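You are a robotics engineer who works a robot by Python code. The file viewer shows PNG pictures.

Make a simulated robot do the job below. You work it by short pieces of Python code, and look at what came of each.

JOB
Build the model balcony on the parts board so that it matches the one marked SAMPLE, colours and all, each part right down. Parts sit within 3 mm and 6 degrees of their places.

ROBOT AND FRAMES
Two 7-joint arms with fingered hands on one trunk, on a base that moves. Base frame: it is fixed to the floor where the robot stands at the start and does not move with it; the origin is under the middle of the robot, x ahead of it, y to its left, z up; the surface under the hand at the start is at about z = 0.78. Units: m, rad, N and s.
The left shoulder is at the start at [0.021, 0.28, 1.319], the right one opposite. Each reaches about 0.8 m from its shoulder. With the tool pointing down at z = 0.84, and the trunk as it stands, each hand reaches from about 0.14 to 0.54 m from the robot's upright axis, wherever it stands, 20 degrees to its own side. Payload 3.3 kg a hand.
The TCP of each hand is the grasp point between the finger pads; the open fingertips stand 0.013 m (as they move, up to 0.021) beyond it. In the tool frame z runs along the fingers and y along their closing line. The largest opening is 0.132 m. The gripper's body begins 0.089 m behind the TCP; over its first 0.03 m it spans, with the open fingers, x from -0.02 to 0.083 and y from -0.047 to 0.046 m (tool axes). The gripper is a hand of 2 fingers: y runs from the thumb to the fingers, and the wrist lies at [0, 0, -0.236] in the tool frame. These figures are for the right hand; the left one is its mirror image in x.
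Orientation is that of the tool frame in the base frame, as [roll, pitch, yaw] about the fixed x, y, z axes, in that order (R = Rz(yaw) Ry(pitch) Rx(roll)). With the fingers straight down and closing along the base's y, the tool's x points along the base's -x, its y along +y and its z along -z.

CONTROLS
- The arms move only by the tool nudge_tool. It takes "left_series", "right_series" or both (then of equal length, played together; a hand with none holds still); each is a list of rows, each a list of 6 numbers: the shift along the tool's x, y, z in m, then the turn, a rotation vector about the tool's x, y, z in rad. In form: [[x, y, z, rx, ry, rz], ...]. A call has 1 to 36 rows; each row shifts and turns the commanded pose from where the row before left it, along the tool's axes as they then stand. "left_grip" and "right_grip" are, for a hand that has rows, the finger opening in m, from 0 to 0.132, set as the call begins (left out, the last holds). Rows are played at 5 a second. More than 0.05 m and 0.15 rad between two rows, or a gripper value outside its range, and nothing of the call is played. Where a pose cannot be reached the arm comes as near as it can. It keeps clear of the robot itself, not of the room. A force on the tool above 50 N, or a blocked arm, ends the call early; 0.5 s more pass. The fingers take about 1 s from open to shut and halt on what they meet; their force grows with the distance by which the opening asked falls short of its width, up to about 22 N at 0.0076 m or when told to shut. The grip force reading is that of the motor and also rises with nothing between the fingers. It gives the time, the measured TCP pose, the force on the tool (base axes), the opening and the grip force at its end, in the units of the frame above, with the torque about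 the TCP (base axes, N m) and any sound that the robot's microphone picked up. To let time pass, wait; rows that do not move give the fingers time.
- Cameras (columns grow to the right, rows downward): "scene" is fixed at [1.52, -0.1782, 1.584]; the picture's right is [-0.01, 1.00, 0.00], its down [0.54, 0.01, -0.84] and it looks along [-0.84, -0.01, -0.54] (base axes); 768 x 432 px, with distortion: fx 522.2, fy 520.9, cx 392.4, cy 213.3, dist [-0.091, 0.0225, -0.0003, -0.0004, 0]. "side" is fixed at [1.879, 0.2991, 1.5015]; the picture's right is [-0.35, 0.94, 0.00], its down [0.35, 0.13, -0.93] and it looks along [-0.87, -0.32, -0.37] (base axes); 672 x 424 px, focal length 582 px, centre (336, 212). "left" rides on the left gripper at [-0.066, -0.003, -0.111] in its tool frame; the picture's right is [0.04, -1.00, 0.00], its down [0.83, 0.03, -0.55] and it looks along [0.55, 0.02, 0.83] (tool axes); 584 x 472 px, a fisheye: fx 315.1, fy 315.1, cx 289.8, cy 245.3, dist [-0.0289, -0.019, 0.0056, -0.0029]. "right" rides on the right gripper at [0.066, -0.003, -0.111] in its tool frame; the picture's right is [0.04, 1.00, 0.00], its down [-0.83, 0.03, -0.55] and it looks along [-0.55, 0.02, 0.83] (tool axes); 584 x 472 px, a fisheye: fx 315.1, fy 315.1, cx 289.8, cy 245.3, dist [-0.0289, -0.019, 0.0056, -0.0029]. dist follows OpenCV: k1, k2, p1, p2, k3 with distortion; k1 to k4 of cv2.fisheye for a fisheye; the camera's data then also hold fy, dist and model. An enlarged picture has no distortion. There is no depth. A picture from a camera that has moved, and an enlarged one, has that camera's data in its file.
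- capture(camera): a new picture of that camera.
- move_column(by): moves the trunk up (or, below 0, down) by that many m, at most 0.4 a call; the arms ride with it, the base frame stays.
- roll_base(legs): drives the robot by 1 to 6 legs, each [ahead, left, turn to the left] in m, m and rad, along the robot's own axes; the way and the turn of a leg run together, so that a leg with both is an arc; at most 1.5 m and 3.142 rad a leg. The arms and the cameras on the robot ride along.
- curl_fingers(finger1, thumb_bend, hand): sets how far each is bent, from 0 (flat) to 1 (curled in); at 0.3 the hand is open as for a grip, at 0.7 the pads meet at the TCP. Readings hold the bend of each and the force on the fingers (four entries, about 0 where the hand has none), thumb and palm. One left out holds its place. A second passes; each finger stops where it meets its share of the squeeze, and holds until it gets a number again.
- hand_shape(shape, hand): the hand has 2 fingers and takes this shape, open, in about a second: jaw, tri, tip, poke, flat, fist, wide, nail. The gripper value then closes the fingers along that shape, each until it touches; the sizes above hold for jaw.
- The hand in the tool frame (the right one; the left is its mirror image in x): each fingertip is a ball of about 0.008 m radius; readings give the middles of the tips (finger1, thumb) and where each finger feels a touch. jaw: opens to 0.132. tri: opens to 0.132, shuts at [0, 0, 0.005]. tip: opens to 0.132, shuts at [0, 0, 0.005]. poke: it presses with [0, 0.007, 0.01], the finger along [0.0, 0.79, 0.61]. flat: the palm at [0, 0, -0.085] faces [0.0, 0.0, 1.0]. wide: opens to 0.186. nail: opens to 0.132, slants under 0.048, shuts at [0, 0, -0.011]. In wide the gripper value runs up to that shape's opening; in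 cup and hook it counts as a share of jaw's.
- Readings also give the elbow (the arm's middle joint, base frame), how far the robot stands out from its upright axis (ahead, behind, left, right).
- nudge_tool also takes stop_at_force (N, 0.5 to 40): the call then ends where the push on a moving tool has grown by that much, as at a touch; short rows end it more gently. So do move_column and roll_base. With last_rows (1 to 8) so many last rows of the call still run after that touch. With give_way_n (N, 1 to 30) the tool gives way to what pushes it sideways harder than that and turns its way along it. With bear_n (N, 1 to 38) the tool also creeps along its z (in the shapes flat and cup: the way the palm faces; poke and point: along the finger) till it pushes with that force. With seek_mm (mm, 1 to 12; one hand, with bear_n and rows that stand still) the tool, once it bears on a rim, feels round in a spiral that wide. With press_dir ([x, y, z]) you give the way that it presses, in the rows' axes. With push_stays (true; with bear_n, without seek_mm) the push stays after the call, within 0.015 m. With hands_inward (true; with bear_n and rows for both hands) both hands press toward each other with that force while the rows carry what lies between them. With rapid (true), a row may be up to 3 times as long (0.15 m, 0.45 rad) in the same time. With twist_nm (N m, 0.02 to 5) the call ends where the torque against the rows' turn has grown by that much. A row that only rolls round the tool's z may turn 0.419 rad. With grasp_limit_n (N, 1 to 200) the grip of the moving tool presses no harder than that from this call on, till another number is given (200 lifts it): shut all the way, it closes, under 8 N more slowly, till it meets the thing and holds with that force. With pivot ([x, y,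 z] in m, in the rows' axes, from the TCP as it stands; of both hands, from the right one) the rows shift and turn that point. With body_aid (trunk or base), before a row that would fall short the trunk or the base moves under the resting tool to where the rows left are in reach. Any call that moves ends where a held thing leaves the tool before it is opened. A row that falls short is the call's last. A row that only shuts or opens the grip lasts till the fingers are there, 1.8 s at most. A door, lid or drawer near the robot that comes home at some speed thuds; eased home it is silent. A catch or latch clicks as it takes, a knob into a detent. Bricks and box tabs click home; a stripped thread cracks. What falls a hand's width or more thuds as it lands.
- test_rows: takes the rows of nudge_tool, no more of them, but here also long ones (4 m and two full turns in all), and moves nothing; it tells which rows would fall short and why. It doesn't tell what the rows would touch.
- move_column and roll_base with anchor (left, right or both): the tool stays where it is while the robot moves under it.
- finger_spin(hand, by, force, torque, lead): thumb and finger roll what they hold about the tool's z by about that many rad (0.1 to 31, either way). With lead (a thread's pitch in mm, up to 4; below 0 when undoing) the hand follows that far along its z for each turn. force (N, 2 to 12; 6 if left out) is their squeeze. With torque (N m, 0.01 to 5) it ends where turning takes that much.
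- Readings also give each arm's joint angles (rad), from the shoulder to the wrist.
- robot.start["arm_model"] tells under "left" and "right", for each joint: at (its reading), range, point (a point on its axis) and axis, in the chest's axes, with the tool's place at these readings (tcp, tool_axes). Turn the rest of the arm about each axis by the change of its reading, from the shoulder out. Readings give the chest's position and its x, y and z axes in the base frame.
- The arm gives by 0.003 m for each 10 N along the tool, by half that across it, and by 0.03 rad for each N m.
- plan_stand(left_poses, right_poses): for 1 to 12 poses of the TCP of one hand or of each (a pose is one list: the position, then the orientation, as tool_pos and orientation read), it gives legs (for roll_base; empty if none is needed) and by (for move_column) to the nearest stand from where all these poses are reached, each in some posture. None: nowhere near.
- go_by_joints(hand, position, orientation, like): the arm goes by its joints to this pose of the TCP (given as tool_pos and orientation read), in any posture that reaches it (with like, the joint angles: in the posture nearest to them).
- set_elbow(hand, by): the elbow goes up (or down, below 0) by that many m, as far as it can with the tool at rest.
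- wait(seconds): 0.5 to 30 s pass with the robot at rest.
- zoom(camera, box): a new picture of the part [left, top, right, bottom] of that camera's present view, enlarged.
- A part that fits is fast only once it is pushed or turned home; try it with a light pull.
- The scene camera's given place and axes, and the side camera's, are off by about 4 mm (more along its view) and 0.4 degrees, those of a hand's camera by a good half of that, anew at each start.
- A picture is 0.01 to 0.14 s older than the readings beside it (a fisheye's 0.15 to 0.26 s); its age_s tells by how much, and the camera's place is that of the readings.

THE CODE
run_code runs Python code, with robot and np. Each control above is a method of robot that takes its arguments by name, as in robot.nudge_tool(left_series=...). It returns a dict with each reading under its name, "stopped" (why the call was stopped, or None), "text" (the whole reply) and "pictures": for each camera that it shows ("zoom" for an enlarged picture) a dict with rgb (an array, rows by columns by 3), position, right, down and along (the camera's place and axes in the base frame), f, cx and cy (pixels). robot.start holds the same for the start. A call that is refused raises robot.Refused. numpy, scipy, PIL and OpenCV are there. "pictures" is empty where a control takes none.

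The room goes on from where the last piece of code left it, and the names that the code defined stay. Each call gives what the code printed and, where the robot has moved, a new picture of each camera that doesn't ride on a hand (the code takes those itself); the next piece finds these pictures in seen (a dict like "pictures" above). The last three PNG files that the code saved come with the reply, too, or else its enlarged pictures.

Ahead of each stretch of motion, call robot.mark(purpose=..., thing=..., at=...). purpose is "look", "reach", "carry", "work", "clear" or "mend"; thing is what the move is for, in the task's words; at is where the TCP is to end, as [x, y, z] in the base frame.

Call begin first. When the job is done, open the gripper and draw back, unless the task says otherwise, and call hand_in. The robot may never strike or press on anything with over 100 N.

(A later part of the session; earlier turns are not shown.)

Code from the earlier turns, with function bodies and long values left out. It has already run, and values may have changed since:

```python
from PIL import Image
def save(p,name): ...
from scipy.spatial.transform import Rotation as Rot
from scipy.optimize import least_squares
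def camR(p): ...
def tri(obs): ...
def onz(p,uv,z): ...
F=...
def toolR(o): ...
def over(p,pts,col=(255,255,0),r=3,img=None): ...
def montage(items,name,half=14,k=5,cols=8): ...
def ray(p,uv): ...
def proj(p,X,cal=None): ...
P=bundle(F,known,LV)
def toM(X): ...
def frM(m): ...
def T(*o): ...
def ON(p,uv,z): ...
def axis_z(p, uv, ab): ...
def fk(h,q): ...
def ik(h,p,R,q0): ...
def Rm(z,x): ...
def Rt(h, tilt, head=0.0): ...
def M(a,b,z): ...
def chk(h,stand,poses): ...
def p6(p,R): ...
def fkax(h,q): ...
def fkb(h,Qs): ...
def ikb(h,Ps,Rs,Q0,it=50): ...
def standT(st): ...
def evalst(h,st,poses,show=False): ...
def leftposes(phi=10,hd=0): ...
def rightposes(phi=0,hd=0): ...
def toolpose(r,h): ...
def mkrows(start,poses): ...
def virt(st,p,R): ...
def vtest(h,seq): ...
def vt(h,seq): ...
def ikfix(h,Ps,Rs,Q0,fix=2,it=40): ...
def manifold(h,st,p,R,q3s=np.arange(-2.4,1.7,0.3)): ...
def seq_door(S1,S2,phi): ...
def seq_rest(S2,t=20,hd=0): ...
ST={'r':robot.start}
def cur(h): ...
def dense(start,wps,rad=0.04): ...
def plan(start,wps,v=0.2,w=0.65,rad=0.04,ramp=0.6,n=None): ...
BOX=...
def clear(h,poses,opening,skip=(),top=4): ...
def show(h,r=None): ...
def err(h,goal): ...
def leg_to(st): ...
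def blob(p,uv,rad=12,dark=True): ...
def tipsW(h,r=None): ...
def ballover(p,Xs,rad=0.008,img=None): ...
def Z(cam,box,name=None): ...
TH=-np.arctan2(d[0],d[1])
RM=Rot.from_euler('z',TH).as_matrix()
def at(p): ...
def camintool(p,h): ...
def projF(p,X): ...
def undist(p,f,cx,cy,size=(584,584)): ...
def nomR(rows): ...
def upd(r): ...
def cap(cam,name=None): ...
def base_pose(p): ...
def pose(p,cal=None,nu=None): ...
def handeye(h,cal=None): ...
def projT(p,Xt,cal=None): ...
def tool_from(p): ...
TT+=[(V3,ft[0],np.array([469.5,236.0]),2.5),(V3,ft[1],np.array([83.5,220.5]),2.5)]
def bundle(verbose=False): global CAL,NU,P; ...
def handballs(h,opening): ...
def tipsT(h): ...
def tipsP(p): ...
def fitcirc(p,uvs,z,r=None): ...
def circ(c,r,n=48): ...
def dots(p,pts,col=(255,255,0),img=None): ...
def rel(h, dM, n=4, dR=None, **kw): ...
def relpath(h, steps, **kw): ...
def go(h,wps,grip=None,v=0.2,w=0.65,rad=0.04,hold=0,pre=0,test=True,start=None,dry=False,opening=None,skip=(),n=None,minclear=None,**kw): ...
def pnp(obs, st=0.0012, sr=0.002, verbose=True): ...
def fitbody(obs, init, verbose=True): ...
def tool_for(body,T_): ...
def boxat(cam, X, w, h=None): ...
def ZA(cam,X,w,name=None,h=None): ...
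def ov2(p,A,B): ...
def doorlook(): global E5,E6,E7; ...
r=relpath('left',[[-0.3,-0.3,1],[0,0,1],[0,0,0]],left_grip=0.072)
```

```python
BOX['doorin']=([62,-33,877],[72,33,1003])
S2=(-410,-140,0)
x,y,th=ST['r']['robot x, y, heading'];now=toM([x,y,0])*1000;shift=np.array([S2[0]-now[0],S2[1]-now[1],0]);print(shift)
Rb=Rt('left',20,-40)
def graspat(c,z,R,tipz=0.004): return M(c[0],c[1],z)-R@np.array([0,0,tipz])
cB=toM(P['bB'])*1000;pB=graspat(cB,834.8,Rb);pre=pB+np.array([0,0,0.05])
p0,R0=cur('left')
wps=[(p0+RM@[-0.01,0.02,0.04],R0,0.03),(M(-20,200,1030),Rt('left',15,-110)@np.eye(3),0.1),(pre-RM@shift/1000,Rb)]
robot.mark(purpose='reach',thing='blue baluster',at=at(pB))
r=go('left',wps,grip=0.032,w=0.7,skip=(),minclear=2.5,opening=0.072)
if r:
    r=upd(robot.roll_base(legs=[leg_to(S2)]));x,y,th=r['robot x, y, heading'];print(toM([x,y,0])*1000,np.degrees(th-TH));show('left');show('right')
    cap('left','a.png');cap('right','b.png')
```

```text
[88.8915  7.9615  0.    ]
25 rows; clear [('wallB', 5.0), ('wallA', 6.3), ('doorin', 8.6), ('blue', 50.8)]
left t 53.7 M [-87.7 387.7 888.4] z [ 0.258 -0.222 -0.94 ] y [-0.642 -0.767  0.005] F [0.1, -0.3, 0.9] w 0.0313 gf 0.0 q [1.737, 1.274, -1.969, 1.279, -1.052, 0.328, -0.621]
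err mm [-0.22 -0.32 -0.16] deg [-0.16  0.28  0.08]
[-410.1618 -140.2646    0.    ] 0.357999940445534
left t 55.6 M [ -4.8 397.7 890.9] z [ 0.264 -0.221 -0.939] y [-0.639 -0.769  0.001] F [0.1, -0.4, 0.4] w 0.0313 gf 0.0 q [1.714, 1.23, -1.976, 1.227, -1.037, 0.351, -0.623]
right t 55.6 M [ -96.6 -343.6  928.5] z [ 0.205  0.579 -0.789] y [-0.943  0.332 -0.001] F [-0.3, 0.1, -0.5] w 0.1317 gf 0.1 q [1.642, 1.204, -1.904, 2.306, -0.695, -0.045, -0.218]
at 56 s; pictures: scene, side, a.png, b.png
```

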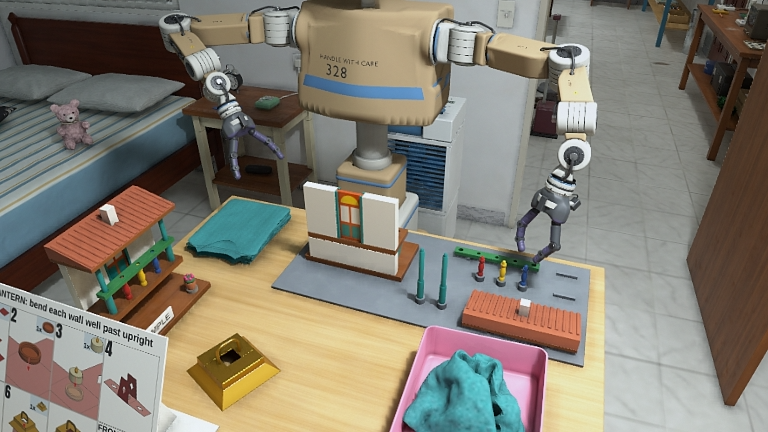

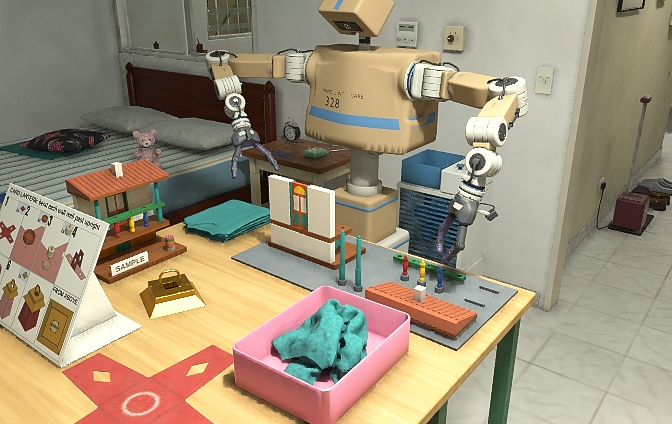

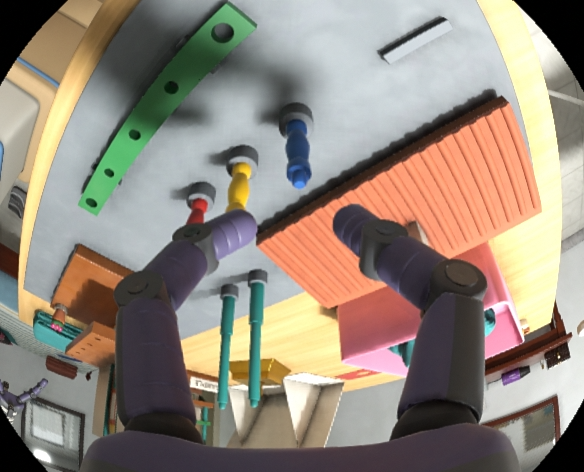

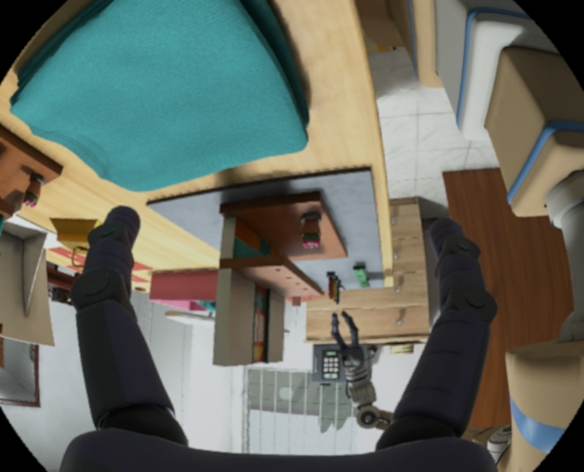

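```python
r=go('left',[(pB+np.array([0,0,0.022]),Rb,0.012),(pB,Rb)],v=0.07,hold=2,skip=('blue',),minclear=3)
# baluster outline: (height over its foot shoulder, radius) in mm
BAL=[(0,6.2),(4.5,6.2),(9,3.8),(23.5,6.6),(33.5,4.1),(38.3,6.4),(45,6.4),(45,3.75),(53,3.75),(54.5,2.4)]
def rings(o,R,prof,n=36):
    return [o+R@np.array([r*np.cos(t),r*np.sin(t),h])/1000 for h,r in prof for t in np.linspace(0,2*np.pi,n,endpoint=False)]
def tiny(p,pts,col,img=None):
    im=(p['rgb'] if img is None else img).copy();U=np.round(proj(p,np.array(pts))).astype(int)
    for u,v in U:
        if 0<=u<im.shape[1]-1 and 0<=v<im.shape[0]-1: im[v:v+2,u:u+2]=col
    return im
def pegview(c,ztop,prof,w=130):
    p=ZA('left',M(c[0],c[1],ztop-25),w)
    im=tiny(p,rings(M(c[0],c[1],ztop-prof[-1][0]),RM,[prof[0],prof[-4],prof[-1]])+circ((c[0],c[1],801.7),11),(255,255,0))
    im=ballover(p,tipsP(p),img=im);return p,im
B1,im=pegview(cB,cB[2],BAL);Image.fromarray(np.hstack([B1['rgb'],im])).save('a.png')
print([np.round(toM(t)*1000,1) for t in tipsP(B1)],cB,proj(B1,P['bB']),B1['f'])
B2=ZA('scene',M(*cB),100);Image.fromarray(ballover(B2,tipsP(B1))).save('b.png')
```

```text
9 rows; clear [('yellow', 17.2), ('roofF', 38.6), ('board', 39.4), ('rail', 47.8)]
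left t 58.5 M [  6.5 398.4 836.3] z [ 0.263 -0.223 -0.939] y [-0.64  -0.769  0.003] F [0.3, -0.3, -0.9] w 0.0313 gf 0.0 q [1.524, 1.143, -1.983, 1.101, -0.85, 0.398, -0.609]
err mm [ 5.06  2.39 -2.26] deg [-0.26 -0.01  0.24]
[array([ -6.8, 379.3, 830.4]), array([ 23.2, 415.6, 831.7])] [  2.4762 395.1413 856.3177] [293.3273 519.8261] 1353.2
at 58 s; pictures: scene, side, a.png, b.png
```

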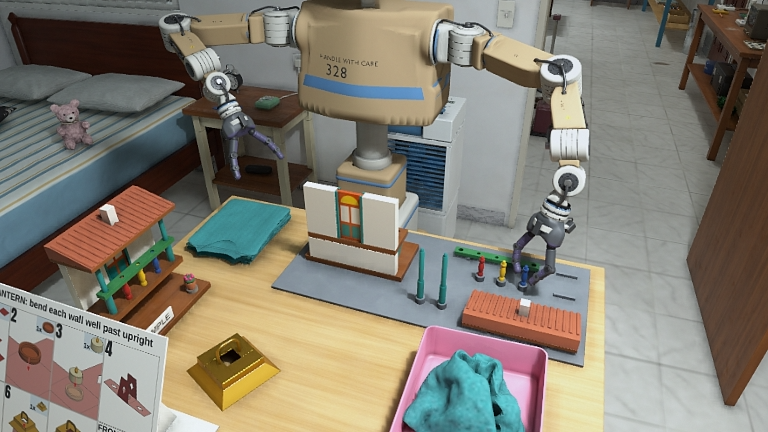

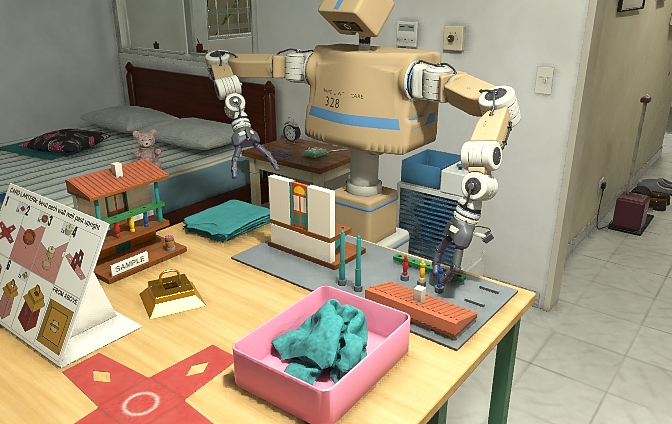

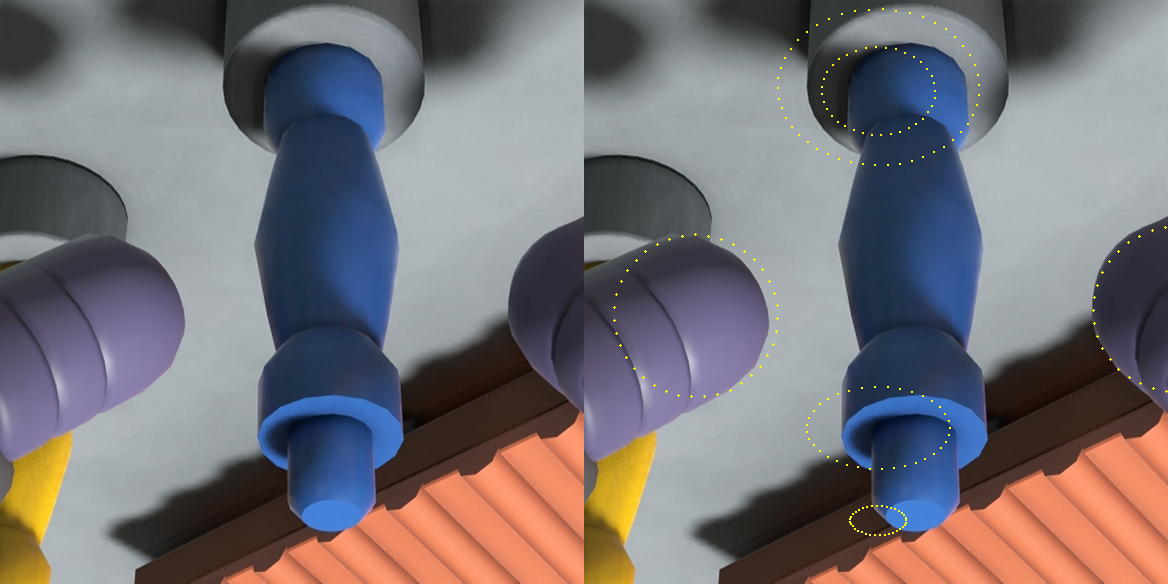

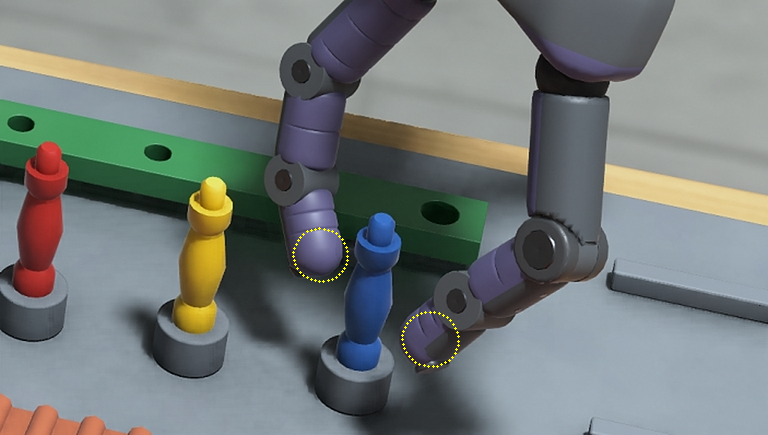

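```python
r=upd(robot.wait(seconds=0.6));show('left');print(r['chest position'],r['robot x, y, heading'])
B1,im=pegview(cB,cB[2],BAL);Image.fromarray(np.hstack([B1['rgb'],im])).save('a.png')
print([np.round(toM(t)*1000,1) for t in tipsP(B1)],cB,proj(B1,P['bB']),B1['f'],camintool(B1,'left')[0])
B2=ZA('scene',M(*cB),100);Image.fromarray(ballover(B2,tipsP(B1))).save('b.png')
B3=ZA('side',M(*cB),100);Image.fromarray(ballover(B3,tipsP(B1))).save('c.png')
```

```text
left t 59.1 M [  6.4 398.4 836.3] z [ 0.264 -0.221 -0.939] y [-0.639 -0.769  0.001] F [-0.3, -0.2, -0.2] w 0.0313 gf 0.2 q [1.524, 1.145, -1.983, 1.103, -0.85, 0.396, -0.609]
[0.0367, -0.2721, 1.2196] [0.0449, -0.2735, -0.316]
[array([ -6.8, 379.2, 830.3]), array([ 23.2, 415.5, 831.7])] [  2.4762 395.1413 856.3177] [294.6117 519.9289] 1353.2 [ -66.06   -1.16 -110.02]
at 59 s; pictures: scene, side, a.png, b.png, c.png
```

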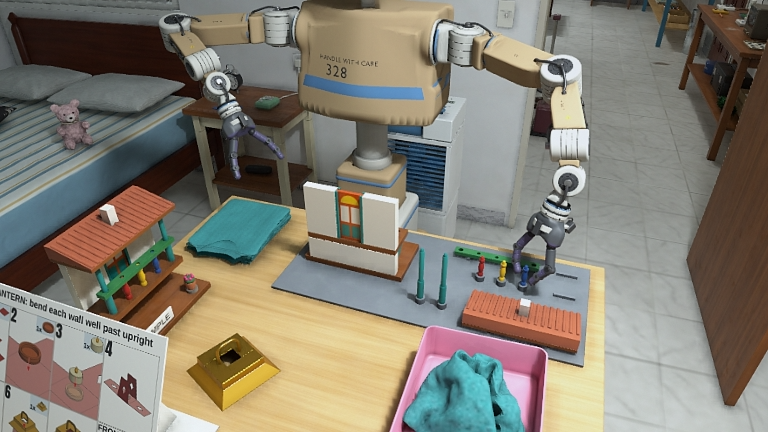

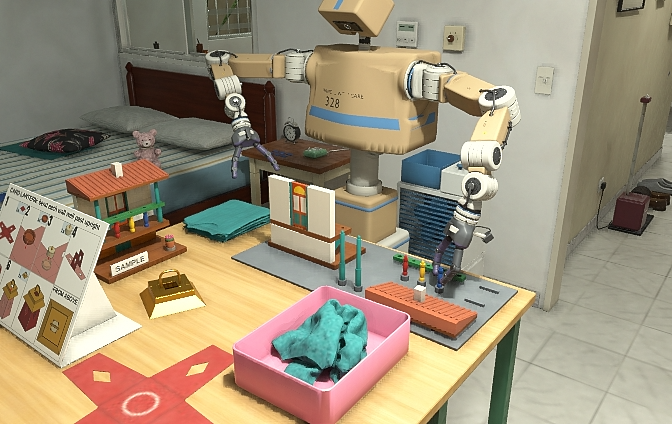

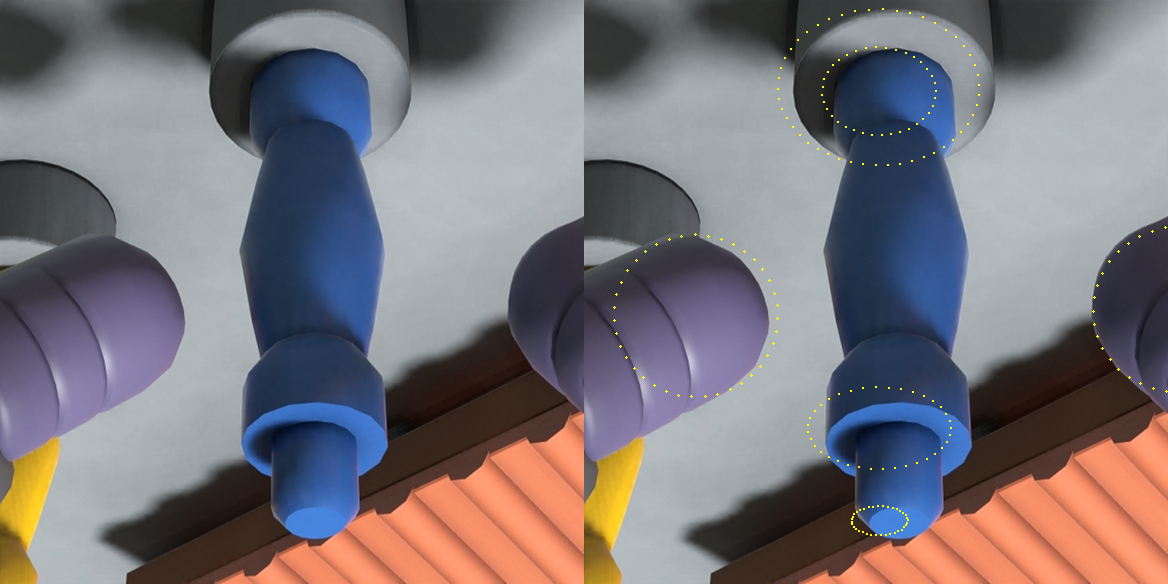

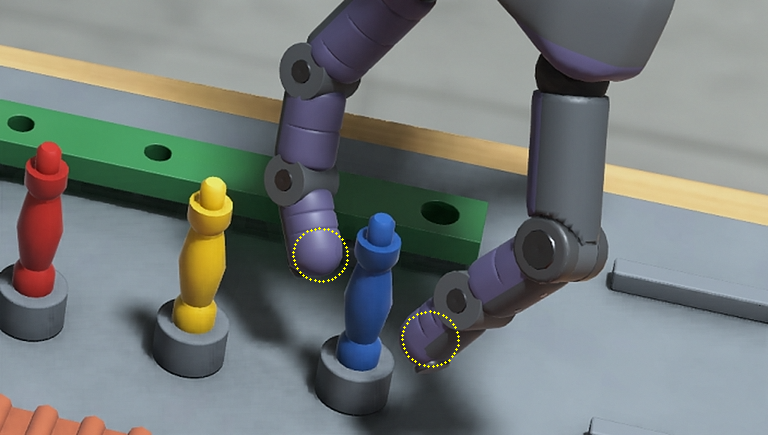

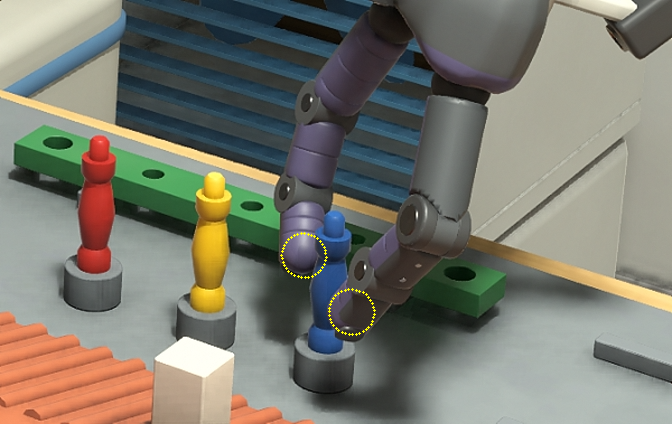

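```python
B4=Z('left',[200,160,400,330]);ft=tipsT('left');print(ft,[projT(B4,t) for t in ft],[projT(B1,t) for t in ft])
tp,tR=tool_from(B4);Image.fromarray(ballover(B4,tipsP(B4))).resize((1168,1168),Image.BICUBIC).save('a.png')
B5=Z('left',[60,20,260,220]);ks=['rh1','rh2','rh3','rh4','bY','bR'];print({k:proj(B5,P[k]) for k in ks});Image.fromarray(over(B5,[P[k] for k in ks])).save('b.png')
```

```text
[array([-0.0003,  0.0225,  0.0058]), array([ 0.0001, -0.0246,  0.0044])] [array([125.6973, 242.7568]), array([430.0284, 238.5323])] [array([112.3011, 315.8026]), array([591.4969, 309.1508])]
{'rh1': array([189.4436, 629.1437]), 'rh2': array([221.4345, 578.7666]), 'rh3': array([264.2938, 511.0859]), 'rh4': array([324.7105, 416.0009]), 'bY': array([497.7841, 720.5439]), 'bR': array([415.2496, 760.5998])}
at 59 s; pictures: a.png, b.png
```

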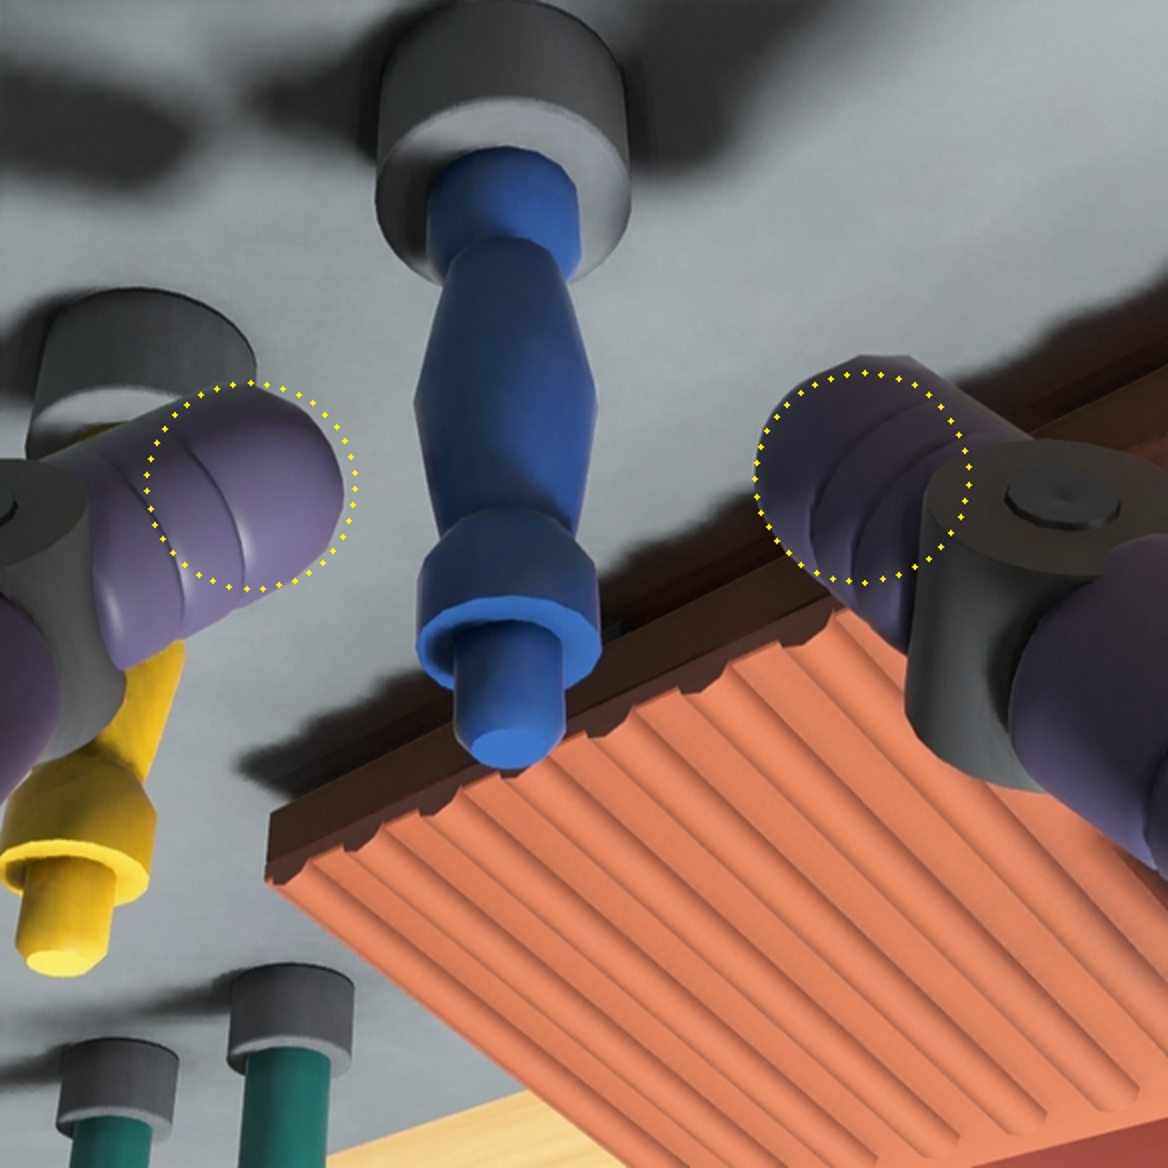

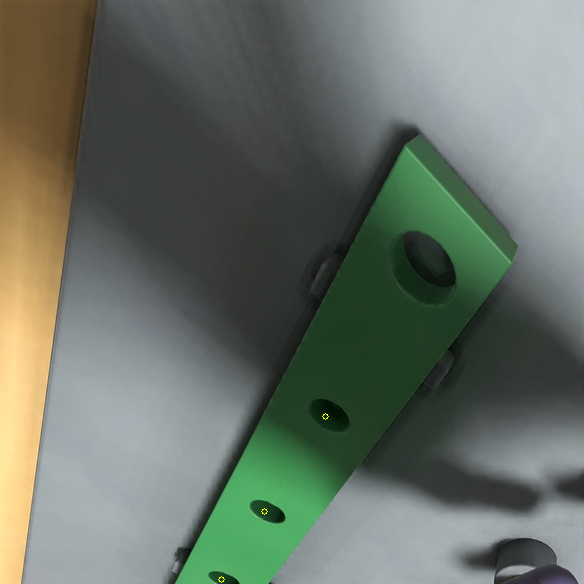

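```python
BAL=[(0,6.5),(4.5,6.5),(9,3.8),(23.5,7),(33.5,4.1),(39,6.4),(46.3,6.4),(46.3,3.6),(53,3.6),(54.5,2.4)]
B1['sig']=1.5;B4['sig']=1.2
F['bB'].append((B1,(314.5,521.5)));F['bY'].append((B4,(29.7,480.7)))
F['rh3'].append((B5,(267.5,511.5)));F['rh4'].append((B5,(329,415.5)));F['rh5'].append((B5,(423,268)))
TT+=[(B4,ft[0],np.array([119.7,242.8]),4.0),(B4,ft[1],np.array([430.0,233.5]),4.0)]
bundle()
cB=toM(P['bB'])*1000;tm=np.mean([toM(t)*1000 for t in tipsP(B1)],0);print(cB,tm)
Image.fromarray(tiny(B1,rings(M(cB[0],cB[1],cB[2]-54.5),RM,BAL)+circ((cB[0],cB[1],801.8),11),(255,255,0))).save('a.png')
```

```text
scene [ 1.5987 -0.5406 -5.3608] [-0.5243 -0.3118 -0.4037]
side [ 2.8128  1.5235 -6.12  ] [-0.0227  0.1454  0.1191]
left [-1.9076 -0.6403  0.4868] [ 0.06   -0.0683  0.0178]
right [ 1.9001 -1.4806  1.36  ] [-0.0763 -0.0596 -0.02  ]
('left', 0.0) [ 0.37  0.05 -0.  ] [ 0.51 -0.64  0.37]
('left', 4.0) [0.09 0.05 0.23] [ 0.38  0.15 -0.23]
('left', 22.5) [-0.19 -0.21  0.32] [-0.59  0.43  0.02]
('left', 59.1) [-0.46 -0.47 -0.34] [ 0.05 -0.09 -0.37]
('right', 0.0) [-0.17  0.13  0.07] [ 0.29 -0.16  0.15]
('right', 4.0) [ 0.08 -0.    0.02] [-0.07 -0.11  0.19]
('right', 7.6) [-0.1   0.46  0.07] [0.21 0.02 0.16]
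('right', 22.5) [ 0.28 -0.45 -1.12] [-0.48  0.34 -0.78]
[[3.0, 1.6], [-4.8, -4.5], [-1.5, 0.4], [1.6, -0.6], [-2.4, -0.4], [1.8, 5.2], [7.6, -0.1], [1.8, 4.9]]
A [  76.4 -109.4 1003.5] [0.7, 0.7, 0.5]
C [  76.8  110.3 1003.4] [1.6, 1.0, 1.6, 1.5, 1.7]
H5 [  0.1  91.1 877.6] [1.5, 0.5, 0.8, 0.5, 0.5, 0.5, 2.1]
H1 [ -0.1 -89.5 877.6] [0.3, 0.5, 0.2, 0.4, 0.7, 0.2]
H3 [  0.    0.6 877.6] [0.1, 0.4, 0.2, 0.4, 0.5, 0.3]
ring [-42.5 -84.3 811.4] [0.8, 0.3, 0.3, 1.0]
P1 [122.7 185.5 935.5] [0.5, 0.7, 0.8, 1.3]
bY [  2.7 345.8 856.4] [0.0, 0.8, 0.5, 0.5, 0.8]
d1 [-101.8  459.7  803.7] [0.8, 1.6, 1.9, 0.3, 0.9]
d3 [ 22.8 522.9 803.7] [0.6, 0.6, 1.2, 0.9]
pot [155.4 -99.9 826.3] [0.4, 0.3, 3.1]
[  2.8361 395.7764 856.3557] [  7.8422 396.7503 830.6837]
at 59 s; pictures: a.png
```

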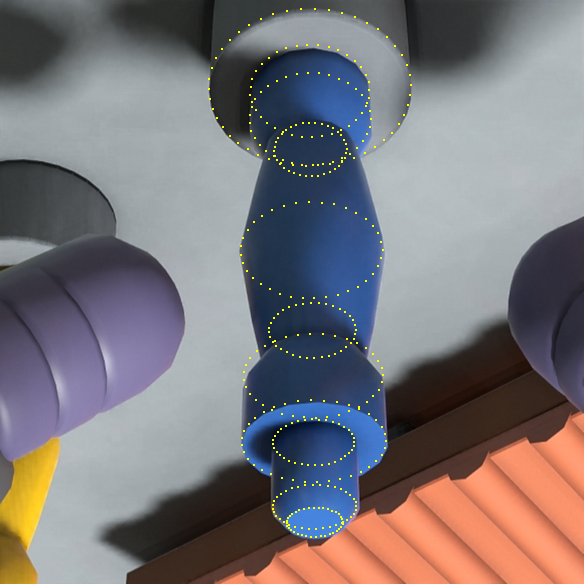

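```python
dd=np.array([cB[0],cB[1],835.3])-tm;print(dd)
r=relpath('left',[dd/2,dd/2,[0,0,0],[0,0,0]])
r=upd(robot.nudge_tool(left_series=[[0]*6],left_grip=0.0,grasp_limit_n=12));show('left');print(r['left_finger forces'],r['left_fingertips'])
def pegview(c,ztop,prof,w=150,dz=25):
    p=ZA('left',M(c[0],c[1],ztop-dz),w)
    im=tiny(p,rings(M(c[0],c[1],ztop-prof[-1][0]),RM,[prof[0],prof[-4],prof[-1]])+circ((c[0],c[1],801.8),11),(255,255,0))
    im=ballover(p,tipsP(p),img=im);return p,im
B1,im=pegview(cB,cB[2],BAL);Image.fromarray(np.hstack([B1['rgb'],im])).save('a.png');print([np.round(toM(t)*1000,1) for t in tipsP(B1)])
B2=ZA('scene',M(*cB),100,'b.png')
```

```text
[-5.0061 -0.9738  4.6163]
left t 59.9 M [  0.3 396.4 838.6] z [ 0.264 -0.221 -0.939] y [-0.639 -0.769  0.001] F [-0.4, 0.6, -0.4] w 0.0313 gf 0.0 q [1.539, 1.173, -1.976, 1.147, -0.864, 0.375, -0.606]
moved [-6.1 -2.   2.3]
left t 61.5 M [  0.2 396.3 838.4] z [ 0.264 -0.221 -0.939] y [-0.639 -0.769  0.001] F [-0.8, 0.2, 0.6] w 0.0097 gf 11.9 q [1.539, 1.173, -1.977, 1.145, -0.864, 0.375, -0.606]
[10.7, 0.0, 0.0, 0.0, 10.6, 0.0] [[0.0003, 0.0123, 0.0045], [0.0005, -0.0119, 0.0038]]
[array([ -6.5, 385.1, 835. ]), array([  9. , 403.8, 835.7])]
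at 62 s; pictures: scene, side, a.png, b.png
```

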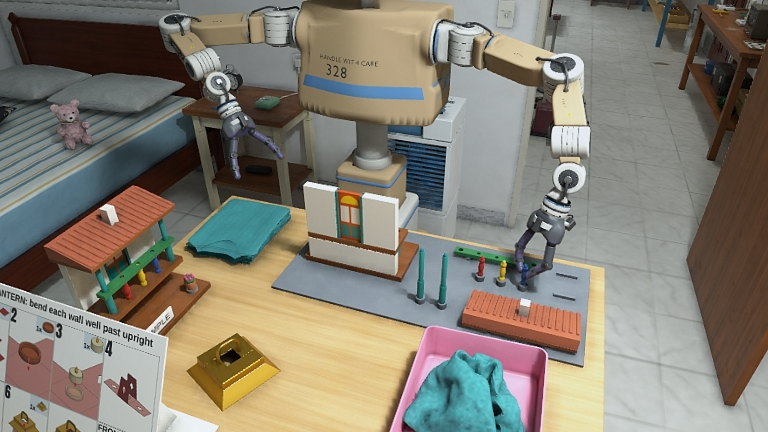

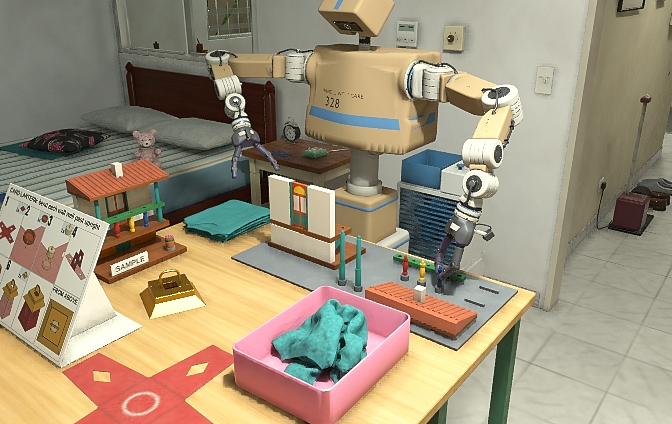

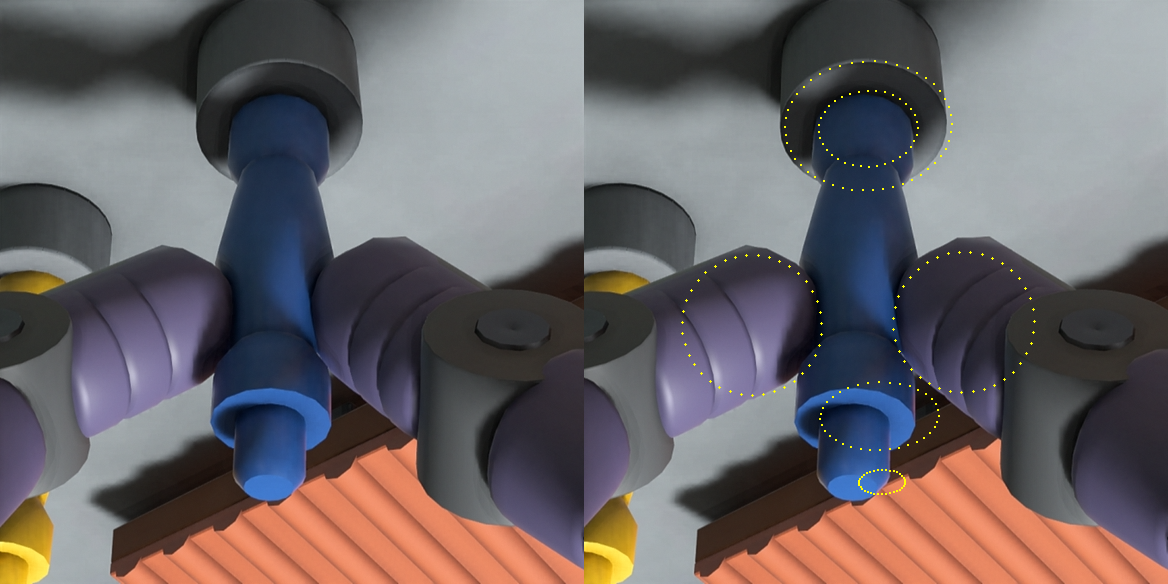

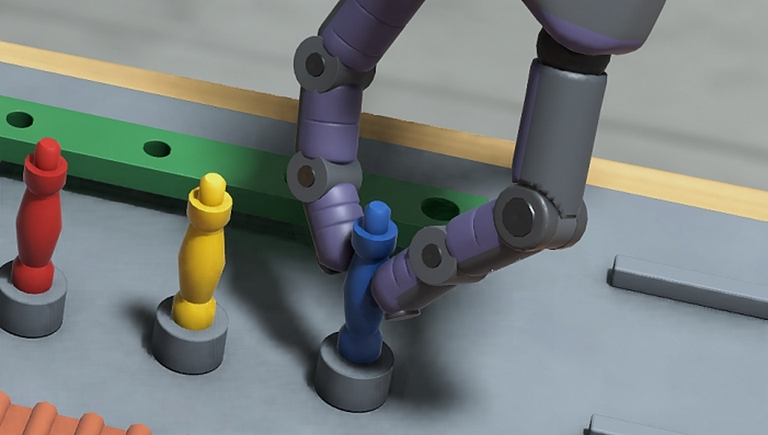

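```python
def sock_pnp(p,c,near,left,right):
    # socket's top rim: near-edge v, left and right u
    U=proj(p,np.array(circ((c[0],c[1],801.8),11,120)));cen=proj(p,M(c[0],c[1],801.8))
    return (p,M(c[0],c[1],801.8),cen+[(left+right)/2-(U[:,0].min()+U[:,0].max())/2,near-U[:,1].min()],1.5)
pnp([sock_pnp(B1,cB,60,196,363)])
tp,tR=tool_from(B1);print(toM(tp)*1000)
top=onz(B1,(267,487),0.8564);foot=M(cB[0],cB[1],801.8);print(toM(top)*1000)
def axisR(foot,top):
    z=(top-foot)/np.linalg.norm(top-foot);w=np.cross([0,0,1.],z);s=np.linalg.norm(w)
    return Rot.from_rotvec(w/max(s,1e-9)*np.arcsin(s)).as_matrix()
def upright(footT,axT,R,target):
    # tool pose (near R) that stands the held peg upright with its foot shoulder at target
    Rn=axisR(np.zeros(3),R@axT).T@R;return target-Rn@footT,Rn
footT=tR.T@(foot-tp);axT=tR.T@(top-foot);axT/=np.linalg.norm(axT);print(footT*1000,np.degrees(np.arccos((tR@axT)[2])))
H={k:toM(P[k])*1000 for k in('H1','H2','H3','H4','H5')}
g=upright(footT,axT,Rb,M(H['H2'][0],H['H2'][1],877.6+21))
del BOX['blue']
wps=[(tp+np.array([0,0,0.03]),tR,0.008),(tp+RM@[-0.01,-0.01,0.10],tR,0.05),(g[0]+RM@[-0.02,0.06,0.03],g[1],0.05),g]
robot.mark(purpose='carry',thing='blue baluster',at=at(g[0]-np.array([0,0,0.021])))
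r=go('left',wps,start=(tp,tR),v=0.18,opening=0.011,minclear=5)
def settle(s=0.5): return upd(robot.wait(seconds=s))
if r:
    settle();
    B1=ZA('left',M(0,-45,905),170,'a.png');B2=ZA('right',M(0,-45,910),90,'b.png')
```

```text
pnp ('left', 61.5) [0.33 0.33 0.04] [ 0.1  -0.12  0.13] res [0.1]
[  0.335  396.0937 839.1242]
[  1.8824 393.093  856.4   ]
[-10.864   -1.4079  35.7694] 2.985833330090563
18 rows; clear [('yellow', 20.4), ('wallB', 33.0), ('doorin', 33.8), ('wallA', 35.2)]
left t 65.5 M [ -2.8 -43.7 932.7] z [ 0.244 -0.265 -0.933] y [-0.643 -0.764  0.049] F [-0.2, 0.1, -0.5] w 0.0096 gf 12.2 q [1.716, 0.408, -1.765, 1.868, -1.101, -0.138, 0.749]
err mm [-0.88 -1.35 -3.2 ] deg [ 0.21  0.14 -0.06]
at 66 s; pictures: scene, side, a.png, b.png
```

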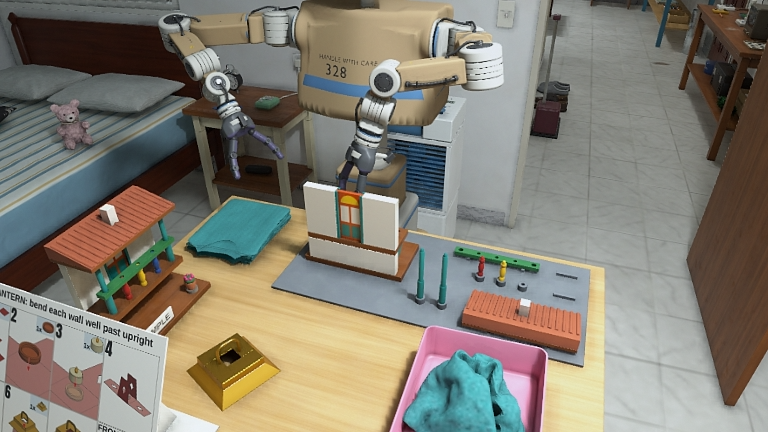

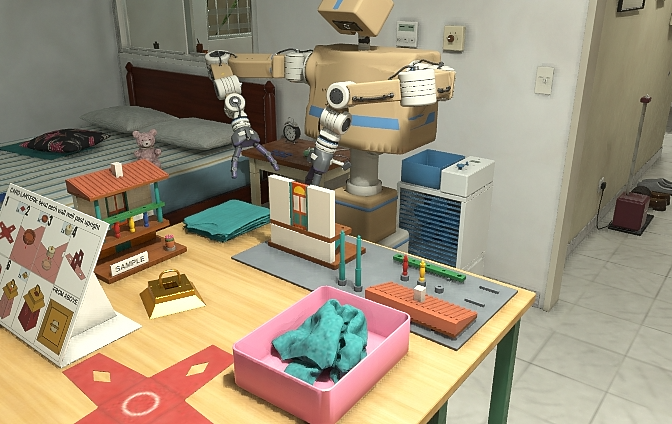

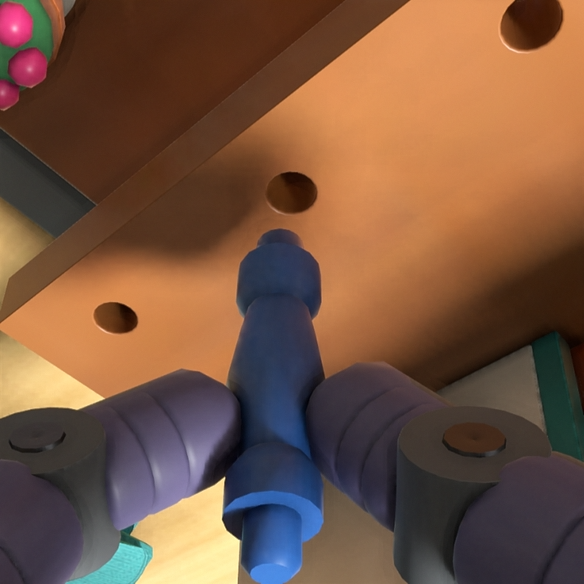

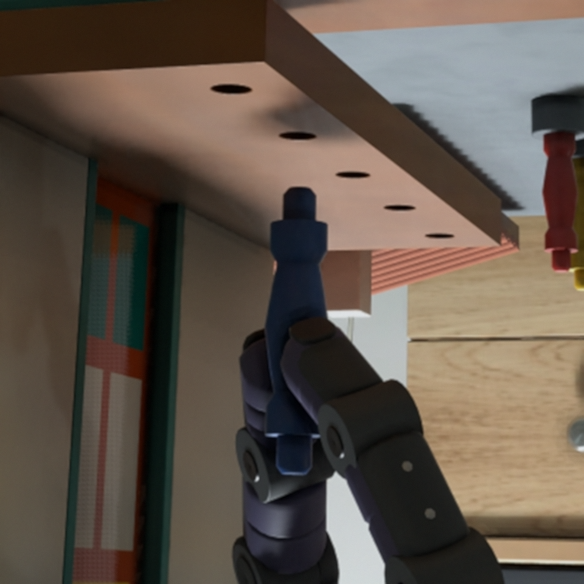

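```python
def holes_pnp(p,ks,rad,guess=None):
    ob=[]
    for i,k in enumerate(ks):
        uv=blob(p,proj(p,P[k]) if guess is None else guess[i],rad if np.isscalar(rad) else rad[i]);ob.append((p,P[k],np.array(uv),1.0))
    print([np.round(o[2],1).tolist() for o in ob]);pnp(ob);return ob
def fitpeg(obs,init,sa=0.1,verbose=True):
    # obs: (picture, height mm, radius mm or 0, pixel, sigma); radius>0: the pixel is (middle u, least v) of that ring
    def mk(x): return init[0]+x[:3],Rot.from_rotvec([x[3],x[4],0]).as_matrix()@init[1]
    def pred(p,o,R,h,r):
        if r==0: return proj(p,o+R[:,2]*h/1000)
        U=proj(p,np.array(rings(o,R,[(h,r)],90)));return np.array([(U[:,0].min()+U[:,0].max())/2,U[:,1].min()])
    def res(x):
        o,R=mk(x);return np.concatenate([(pred(p,o,R,h,r)-uv)/sg for p,h,r,uv,sg in obs]+[x[:3]/0.01,x[3:]/sa])
    s=least_squares(res,np.zeros(5),x_scale=0.001);o,R=mk(s.x)
    if verbose: print('foot',np.round(toM(o)*1000,2),'lean a,b deg',np.round(np.degrees((R[:,2]@RM)[:2]),2),'res',[np.round(pred(p,o,R,h,r)-uv,1).tolist() for p,h,r,uv,sg in obs])
    return o,R
pnp([(B1,P['H2'],(291,192.3),1),(B1,P['H1'],(115.5,317.5),1),(B1,P['H3'],(531,23),2)])
holes_pnp(B2,['H1','H2','H3','H4','H5'],[26,24,22,20,18],[(231,89),(297.5,135),(352.5,174.5),(400,207.5),(440,235.5)])
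tp,tR=tool_from(B1);init=(tp+tR@footT,axisR(np.zeros(3),tR@axT))
o,R=fitpeg([(B2,0,0,(299,222.5),1),(B2,54.5,0,(293.5,472.5),1),(B2,-8,0,(299.5,188),1),(B1,54.5,0,(271,573),1),(B1,0,6.5,(279.5,245),1),(B1,-8,2.4,(280.5,229.5),1)],init)
BALF=[(-8,2.4),(-6.5,3.6)]+BAL
Image.fromarray(np.hstack([tiny(p,rings(o,R,[BALF[i] for i in(0,2,-4,-1)])+circ(H['H2'],4.4),(255,255,0)) for p in(B1,B2)])).save('a.png')
print('tip',toM(o-R[:,2]*0.008)*1000,H['H2'])
```

```text
pnp ('left', 66.0) [ 0.76 -0.05  0.64] [-0.21 -0.41  0.32] res [0.4, 0.1, 0.7]
[[230.7, 88.6], [298.7, 124.3], [352.3, 174.5], [399.1, 207.2], [439.4, 235.5]]
pnp ('right', 66.0) [ 0.24 -0.07  0.46] [-0.16 -0.24  0.54] res [1.0, 10.3, 0.7, 0.6, 0.4]
foot [ -1.12 -45.54 897.99] lean a,b deg [-0.52  0.85] res [[-1.2, -0.2], [0.8, 1.3], [-1.2, -1.0], [0.1, 1.4], [-0.2, -2.8], [-0.3, 0.4]]
tip [ -1.0506 -45.6582 889.9933] [ -0.061  -44.4834 877.5853]
at 66 s; pictures: a.png
```

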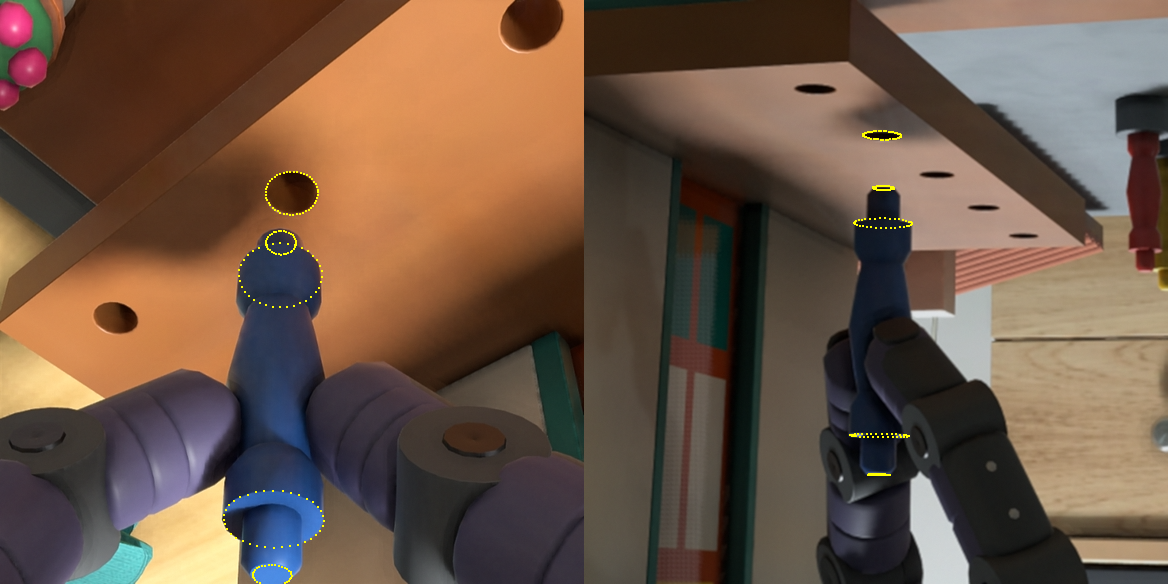

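```python
def insert(o,R,hole,L=8,extra=1.2,f=3):
    tip=toM(o-R[:,2]*L/1000)*1000;ft_=toM(o)*1000;d=hole[:2]-(0.7*tip[:2]+0.3*ft_[:2]);gap=tip[2]-hole[2];tot=ft_[2]-hole[2]+extra
    print('shift',d,'gap',gap,'total',tot)
    first=max(gap-3,0);n=int(np.ceil((tot-first)/2.0))
    steps=[[d[0]*0.6,d[1]*0.6,-first*0.4],[d[0]*0.4,d[1]*0.4,-first*0.6]]+[[0,0,-(tot-first)/n]]*n
    return relpath('left',steps,stop_at_force=f)
tp,tR=tool_from(B1);footT=tR.T@(o-tp);axT=tR.T@R[:,2]
r=insert(o,R,H['H2'])
def seatlook(hole):
    global B1,B2
    B1=ZA('left',M(hole[0],hole[1],900),170);B2=ZA('right',M(hole[0],hole[1],905),90)
    Image.fromarray(np.hstack([B1['rgb'],B2['rgb']])).save('a.png')
    tp,tR=tool_from(B1);print('foot by readings',toM(tp+tR@footT)*1000)
seatlook(H['H2'])
```

```text
shift [1.0114 1.1392] gap 12.407971813431686 total 21.606762668515625
left t 68.2 M [ -1.1 -41.5 912.8] z [ 0.247 -0.263 -0.933] y [-0.642 -0.765  0.045] F [-0.1, 0.9, 1.5] w 0.0096 gf 12.1 q [1.667, 0.41, -1.785, 1.847, -1.068, -0.182, 0.712]
moved [  1.8   2.2 -19.9]
foot by readings [ -0.1309 -43.937  877.2612]
at 68 s; pictures: scene, side, a.png
```

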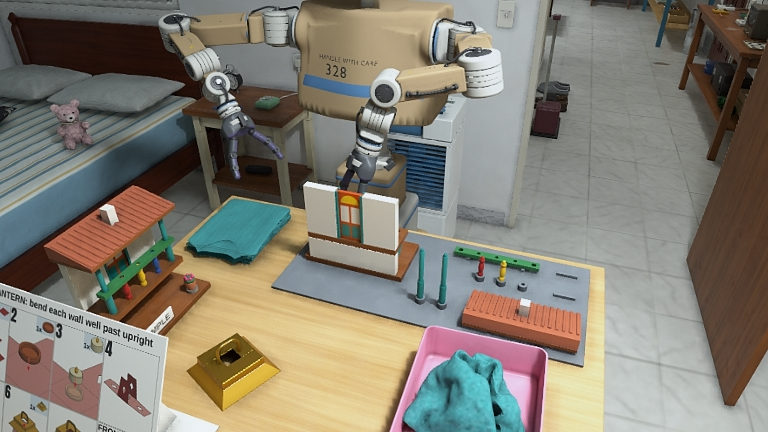

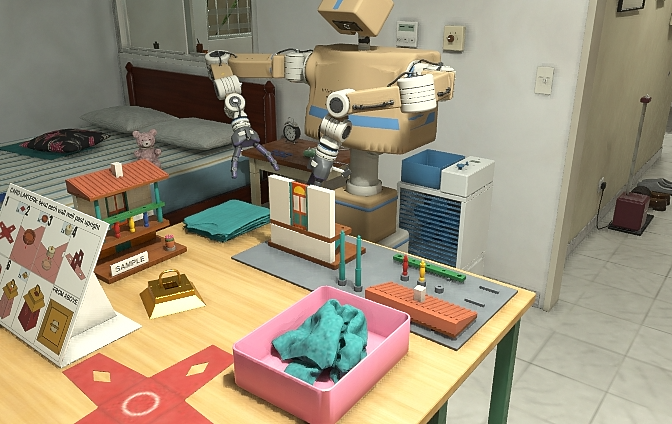

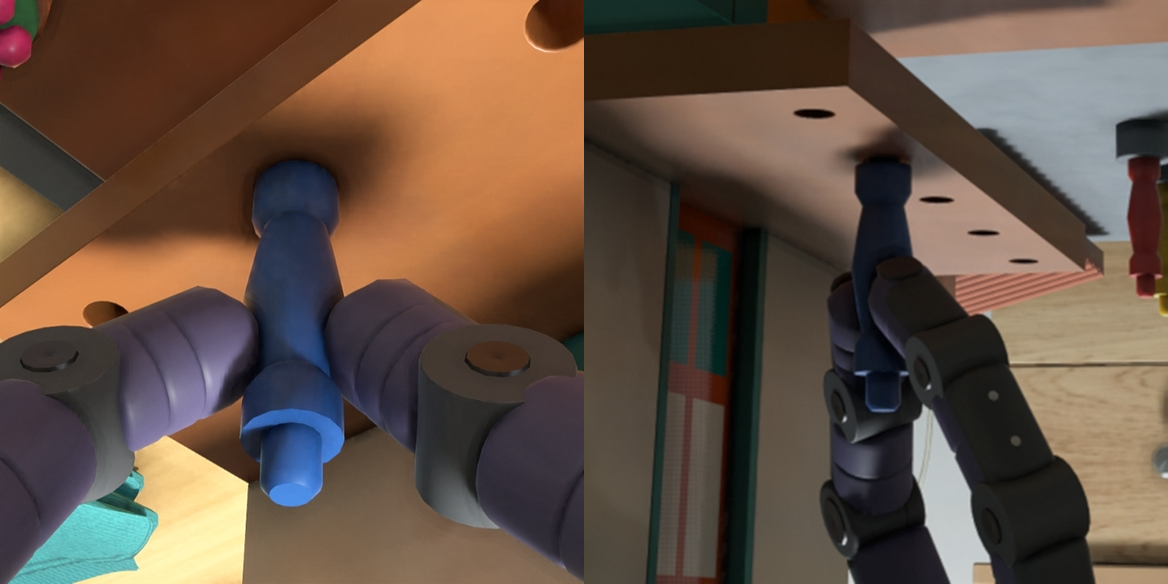

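```python
GP=np.array([0.0003,0.0002,0.0042])
def graspat(c,z,R): return M(c[0],c[1],z)-R@GP
def standing(name,hole,r=7,h=55): BOX[name]=([hole[0]-r,hole[1]-r,877],[hole[0]+r,hole[1]+r,877.6+h])
def release_and_go(thing,nxt,wps_after,final,grip=0.031,up=0.045,skip=(),minclear=3):
    p0,R0=cur('left');tp,tR=tool_from(B1)
    robot.mark(purpose='clear',thing=thing,at=at(tp+np.array([0,0,up])))
    r=upd(robot.nudge_tool(left_series=[[0.0]*6],left_grip=grip))
    robot.mark(purpose='reach',thing=nxt,at=at(final))
    return go('left',[(tp+np.array([0,0,up+0.012]),tR,0.015)]+wps_after,start=(tp,tR),v=0.2,skip=skip,minclear=minclear)
standing('blueS',H['H2'])
cY=toM(P['bY'])*1000;pY=graspat(cY,835.3,Rb)
wps=[(M(-15,120,965),Rb,0.06),(pY+np.array([0,0,0.075]),Rb,0.035),(pY+np.array([0,0,0.012]),Rb)]
r=release_and_go('blue baluster','yellow baluster',wps,pY,skip=('yellow',))
def picklook(c,prof=BAL,w=150,dz=25):
    global B1
    settle();B1,im=pegview(c,c[2],prof,w,dz);Image.fromarray(np.hstack([B1['rgb'],im])).save('a.png')
    print('top pred',proj(B1,M(*c)),'socket pred',proj(B1,M(c[0],c[1],801.8)))
if r:
    picklook(cY);ZA('right',M(0,-45,905),90,'b.png')
```

```text
16 rows; clear [('blueS', 5.4), ('red', 17.9), ('deck', 25.5), ('wallB', 28.8)]
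left t 72.8 M [  3.1 348.4 849.7] z [ 0.259 -0.221 -0.94 ] y [-0.644 -0.765  0.002] F [-0.6, 0.2, -0.4] w 0.0325 gf 0.0 q [1.59, 1.185, -1.976, 1.363, -0.871, 0.248, -0.457]
err mm [ 1.55  1.25 -1.44] deg [-0.03  0.18 -0.09]
top pred [295.0232 467.7561] socket pred [288.3382 152.6476]
at 73 s; pictures: scene, side, a.png, b.png
```

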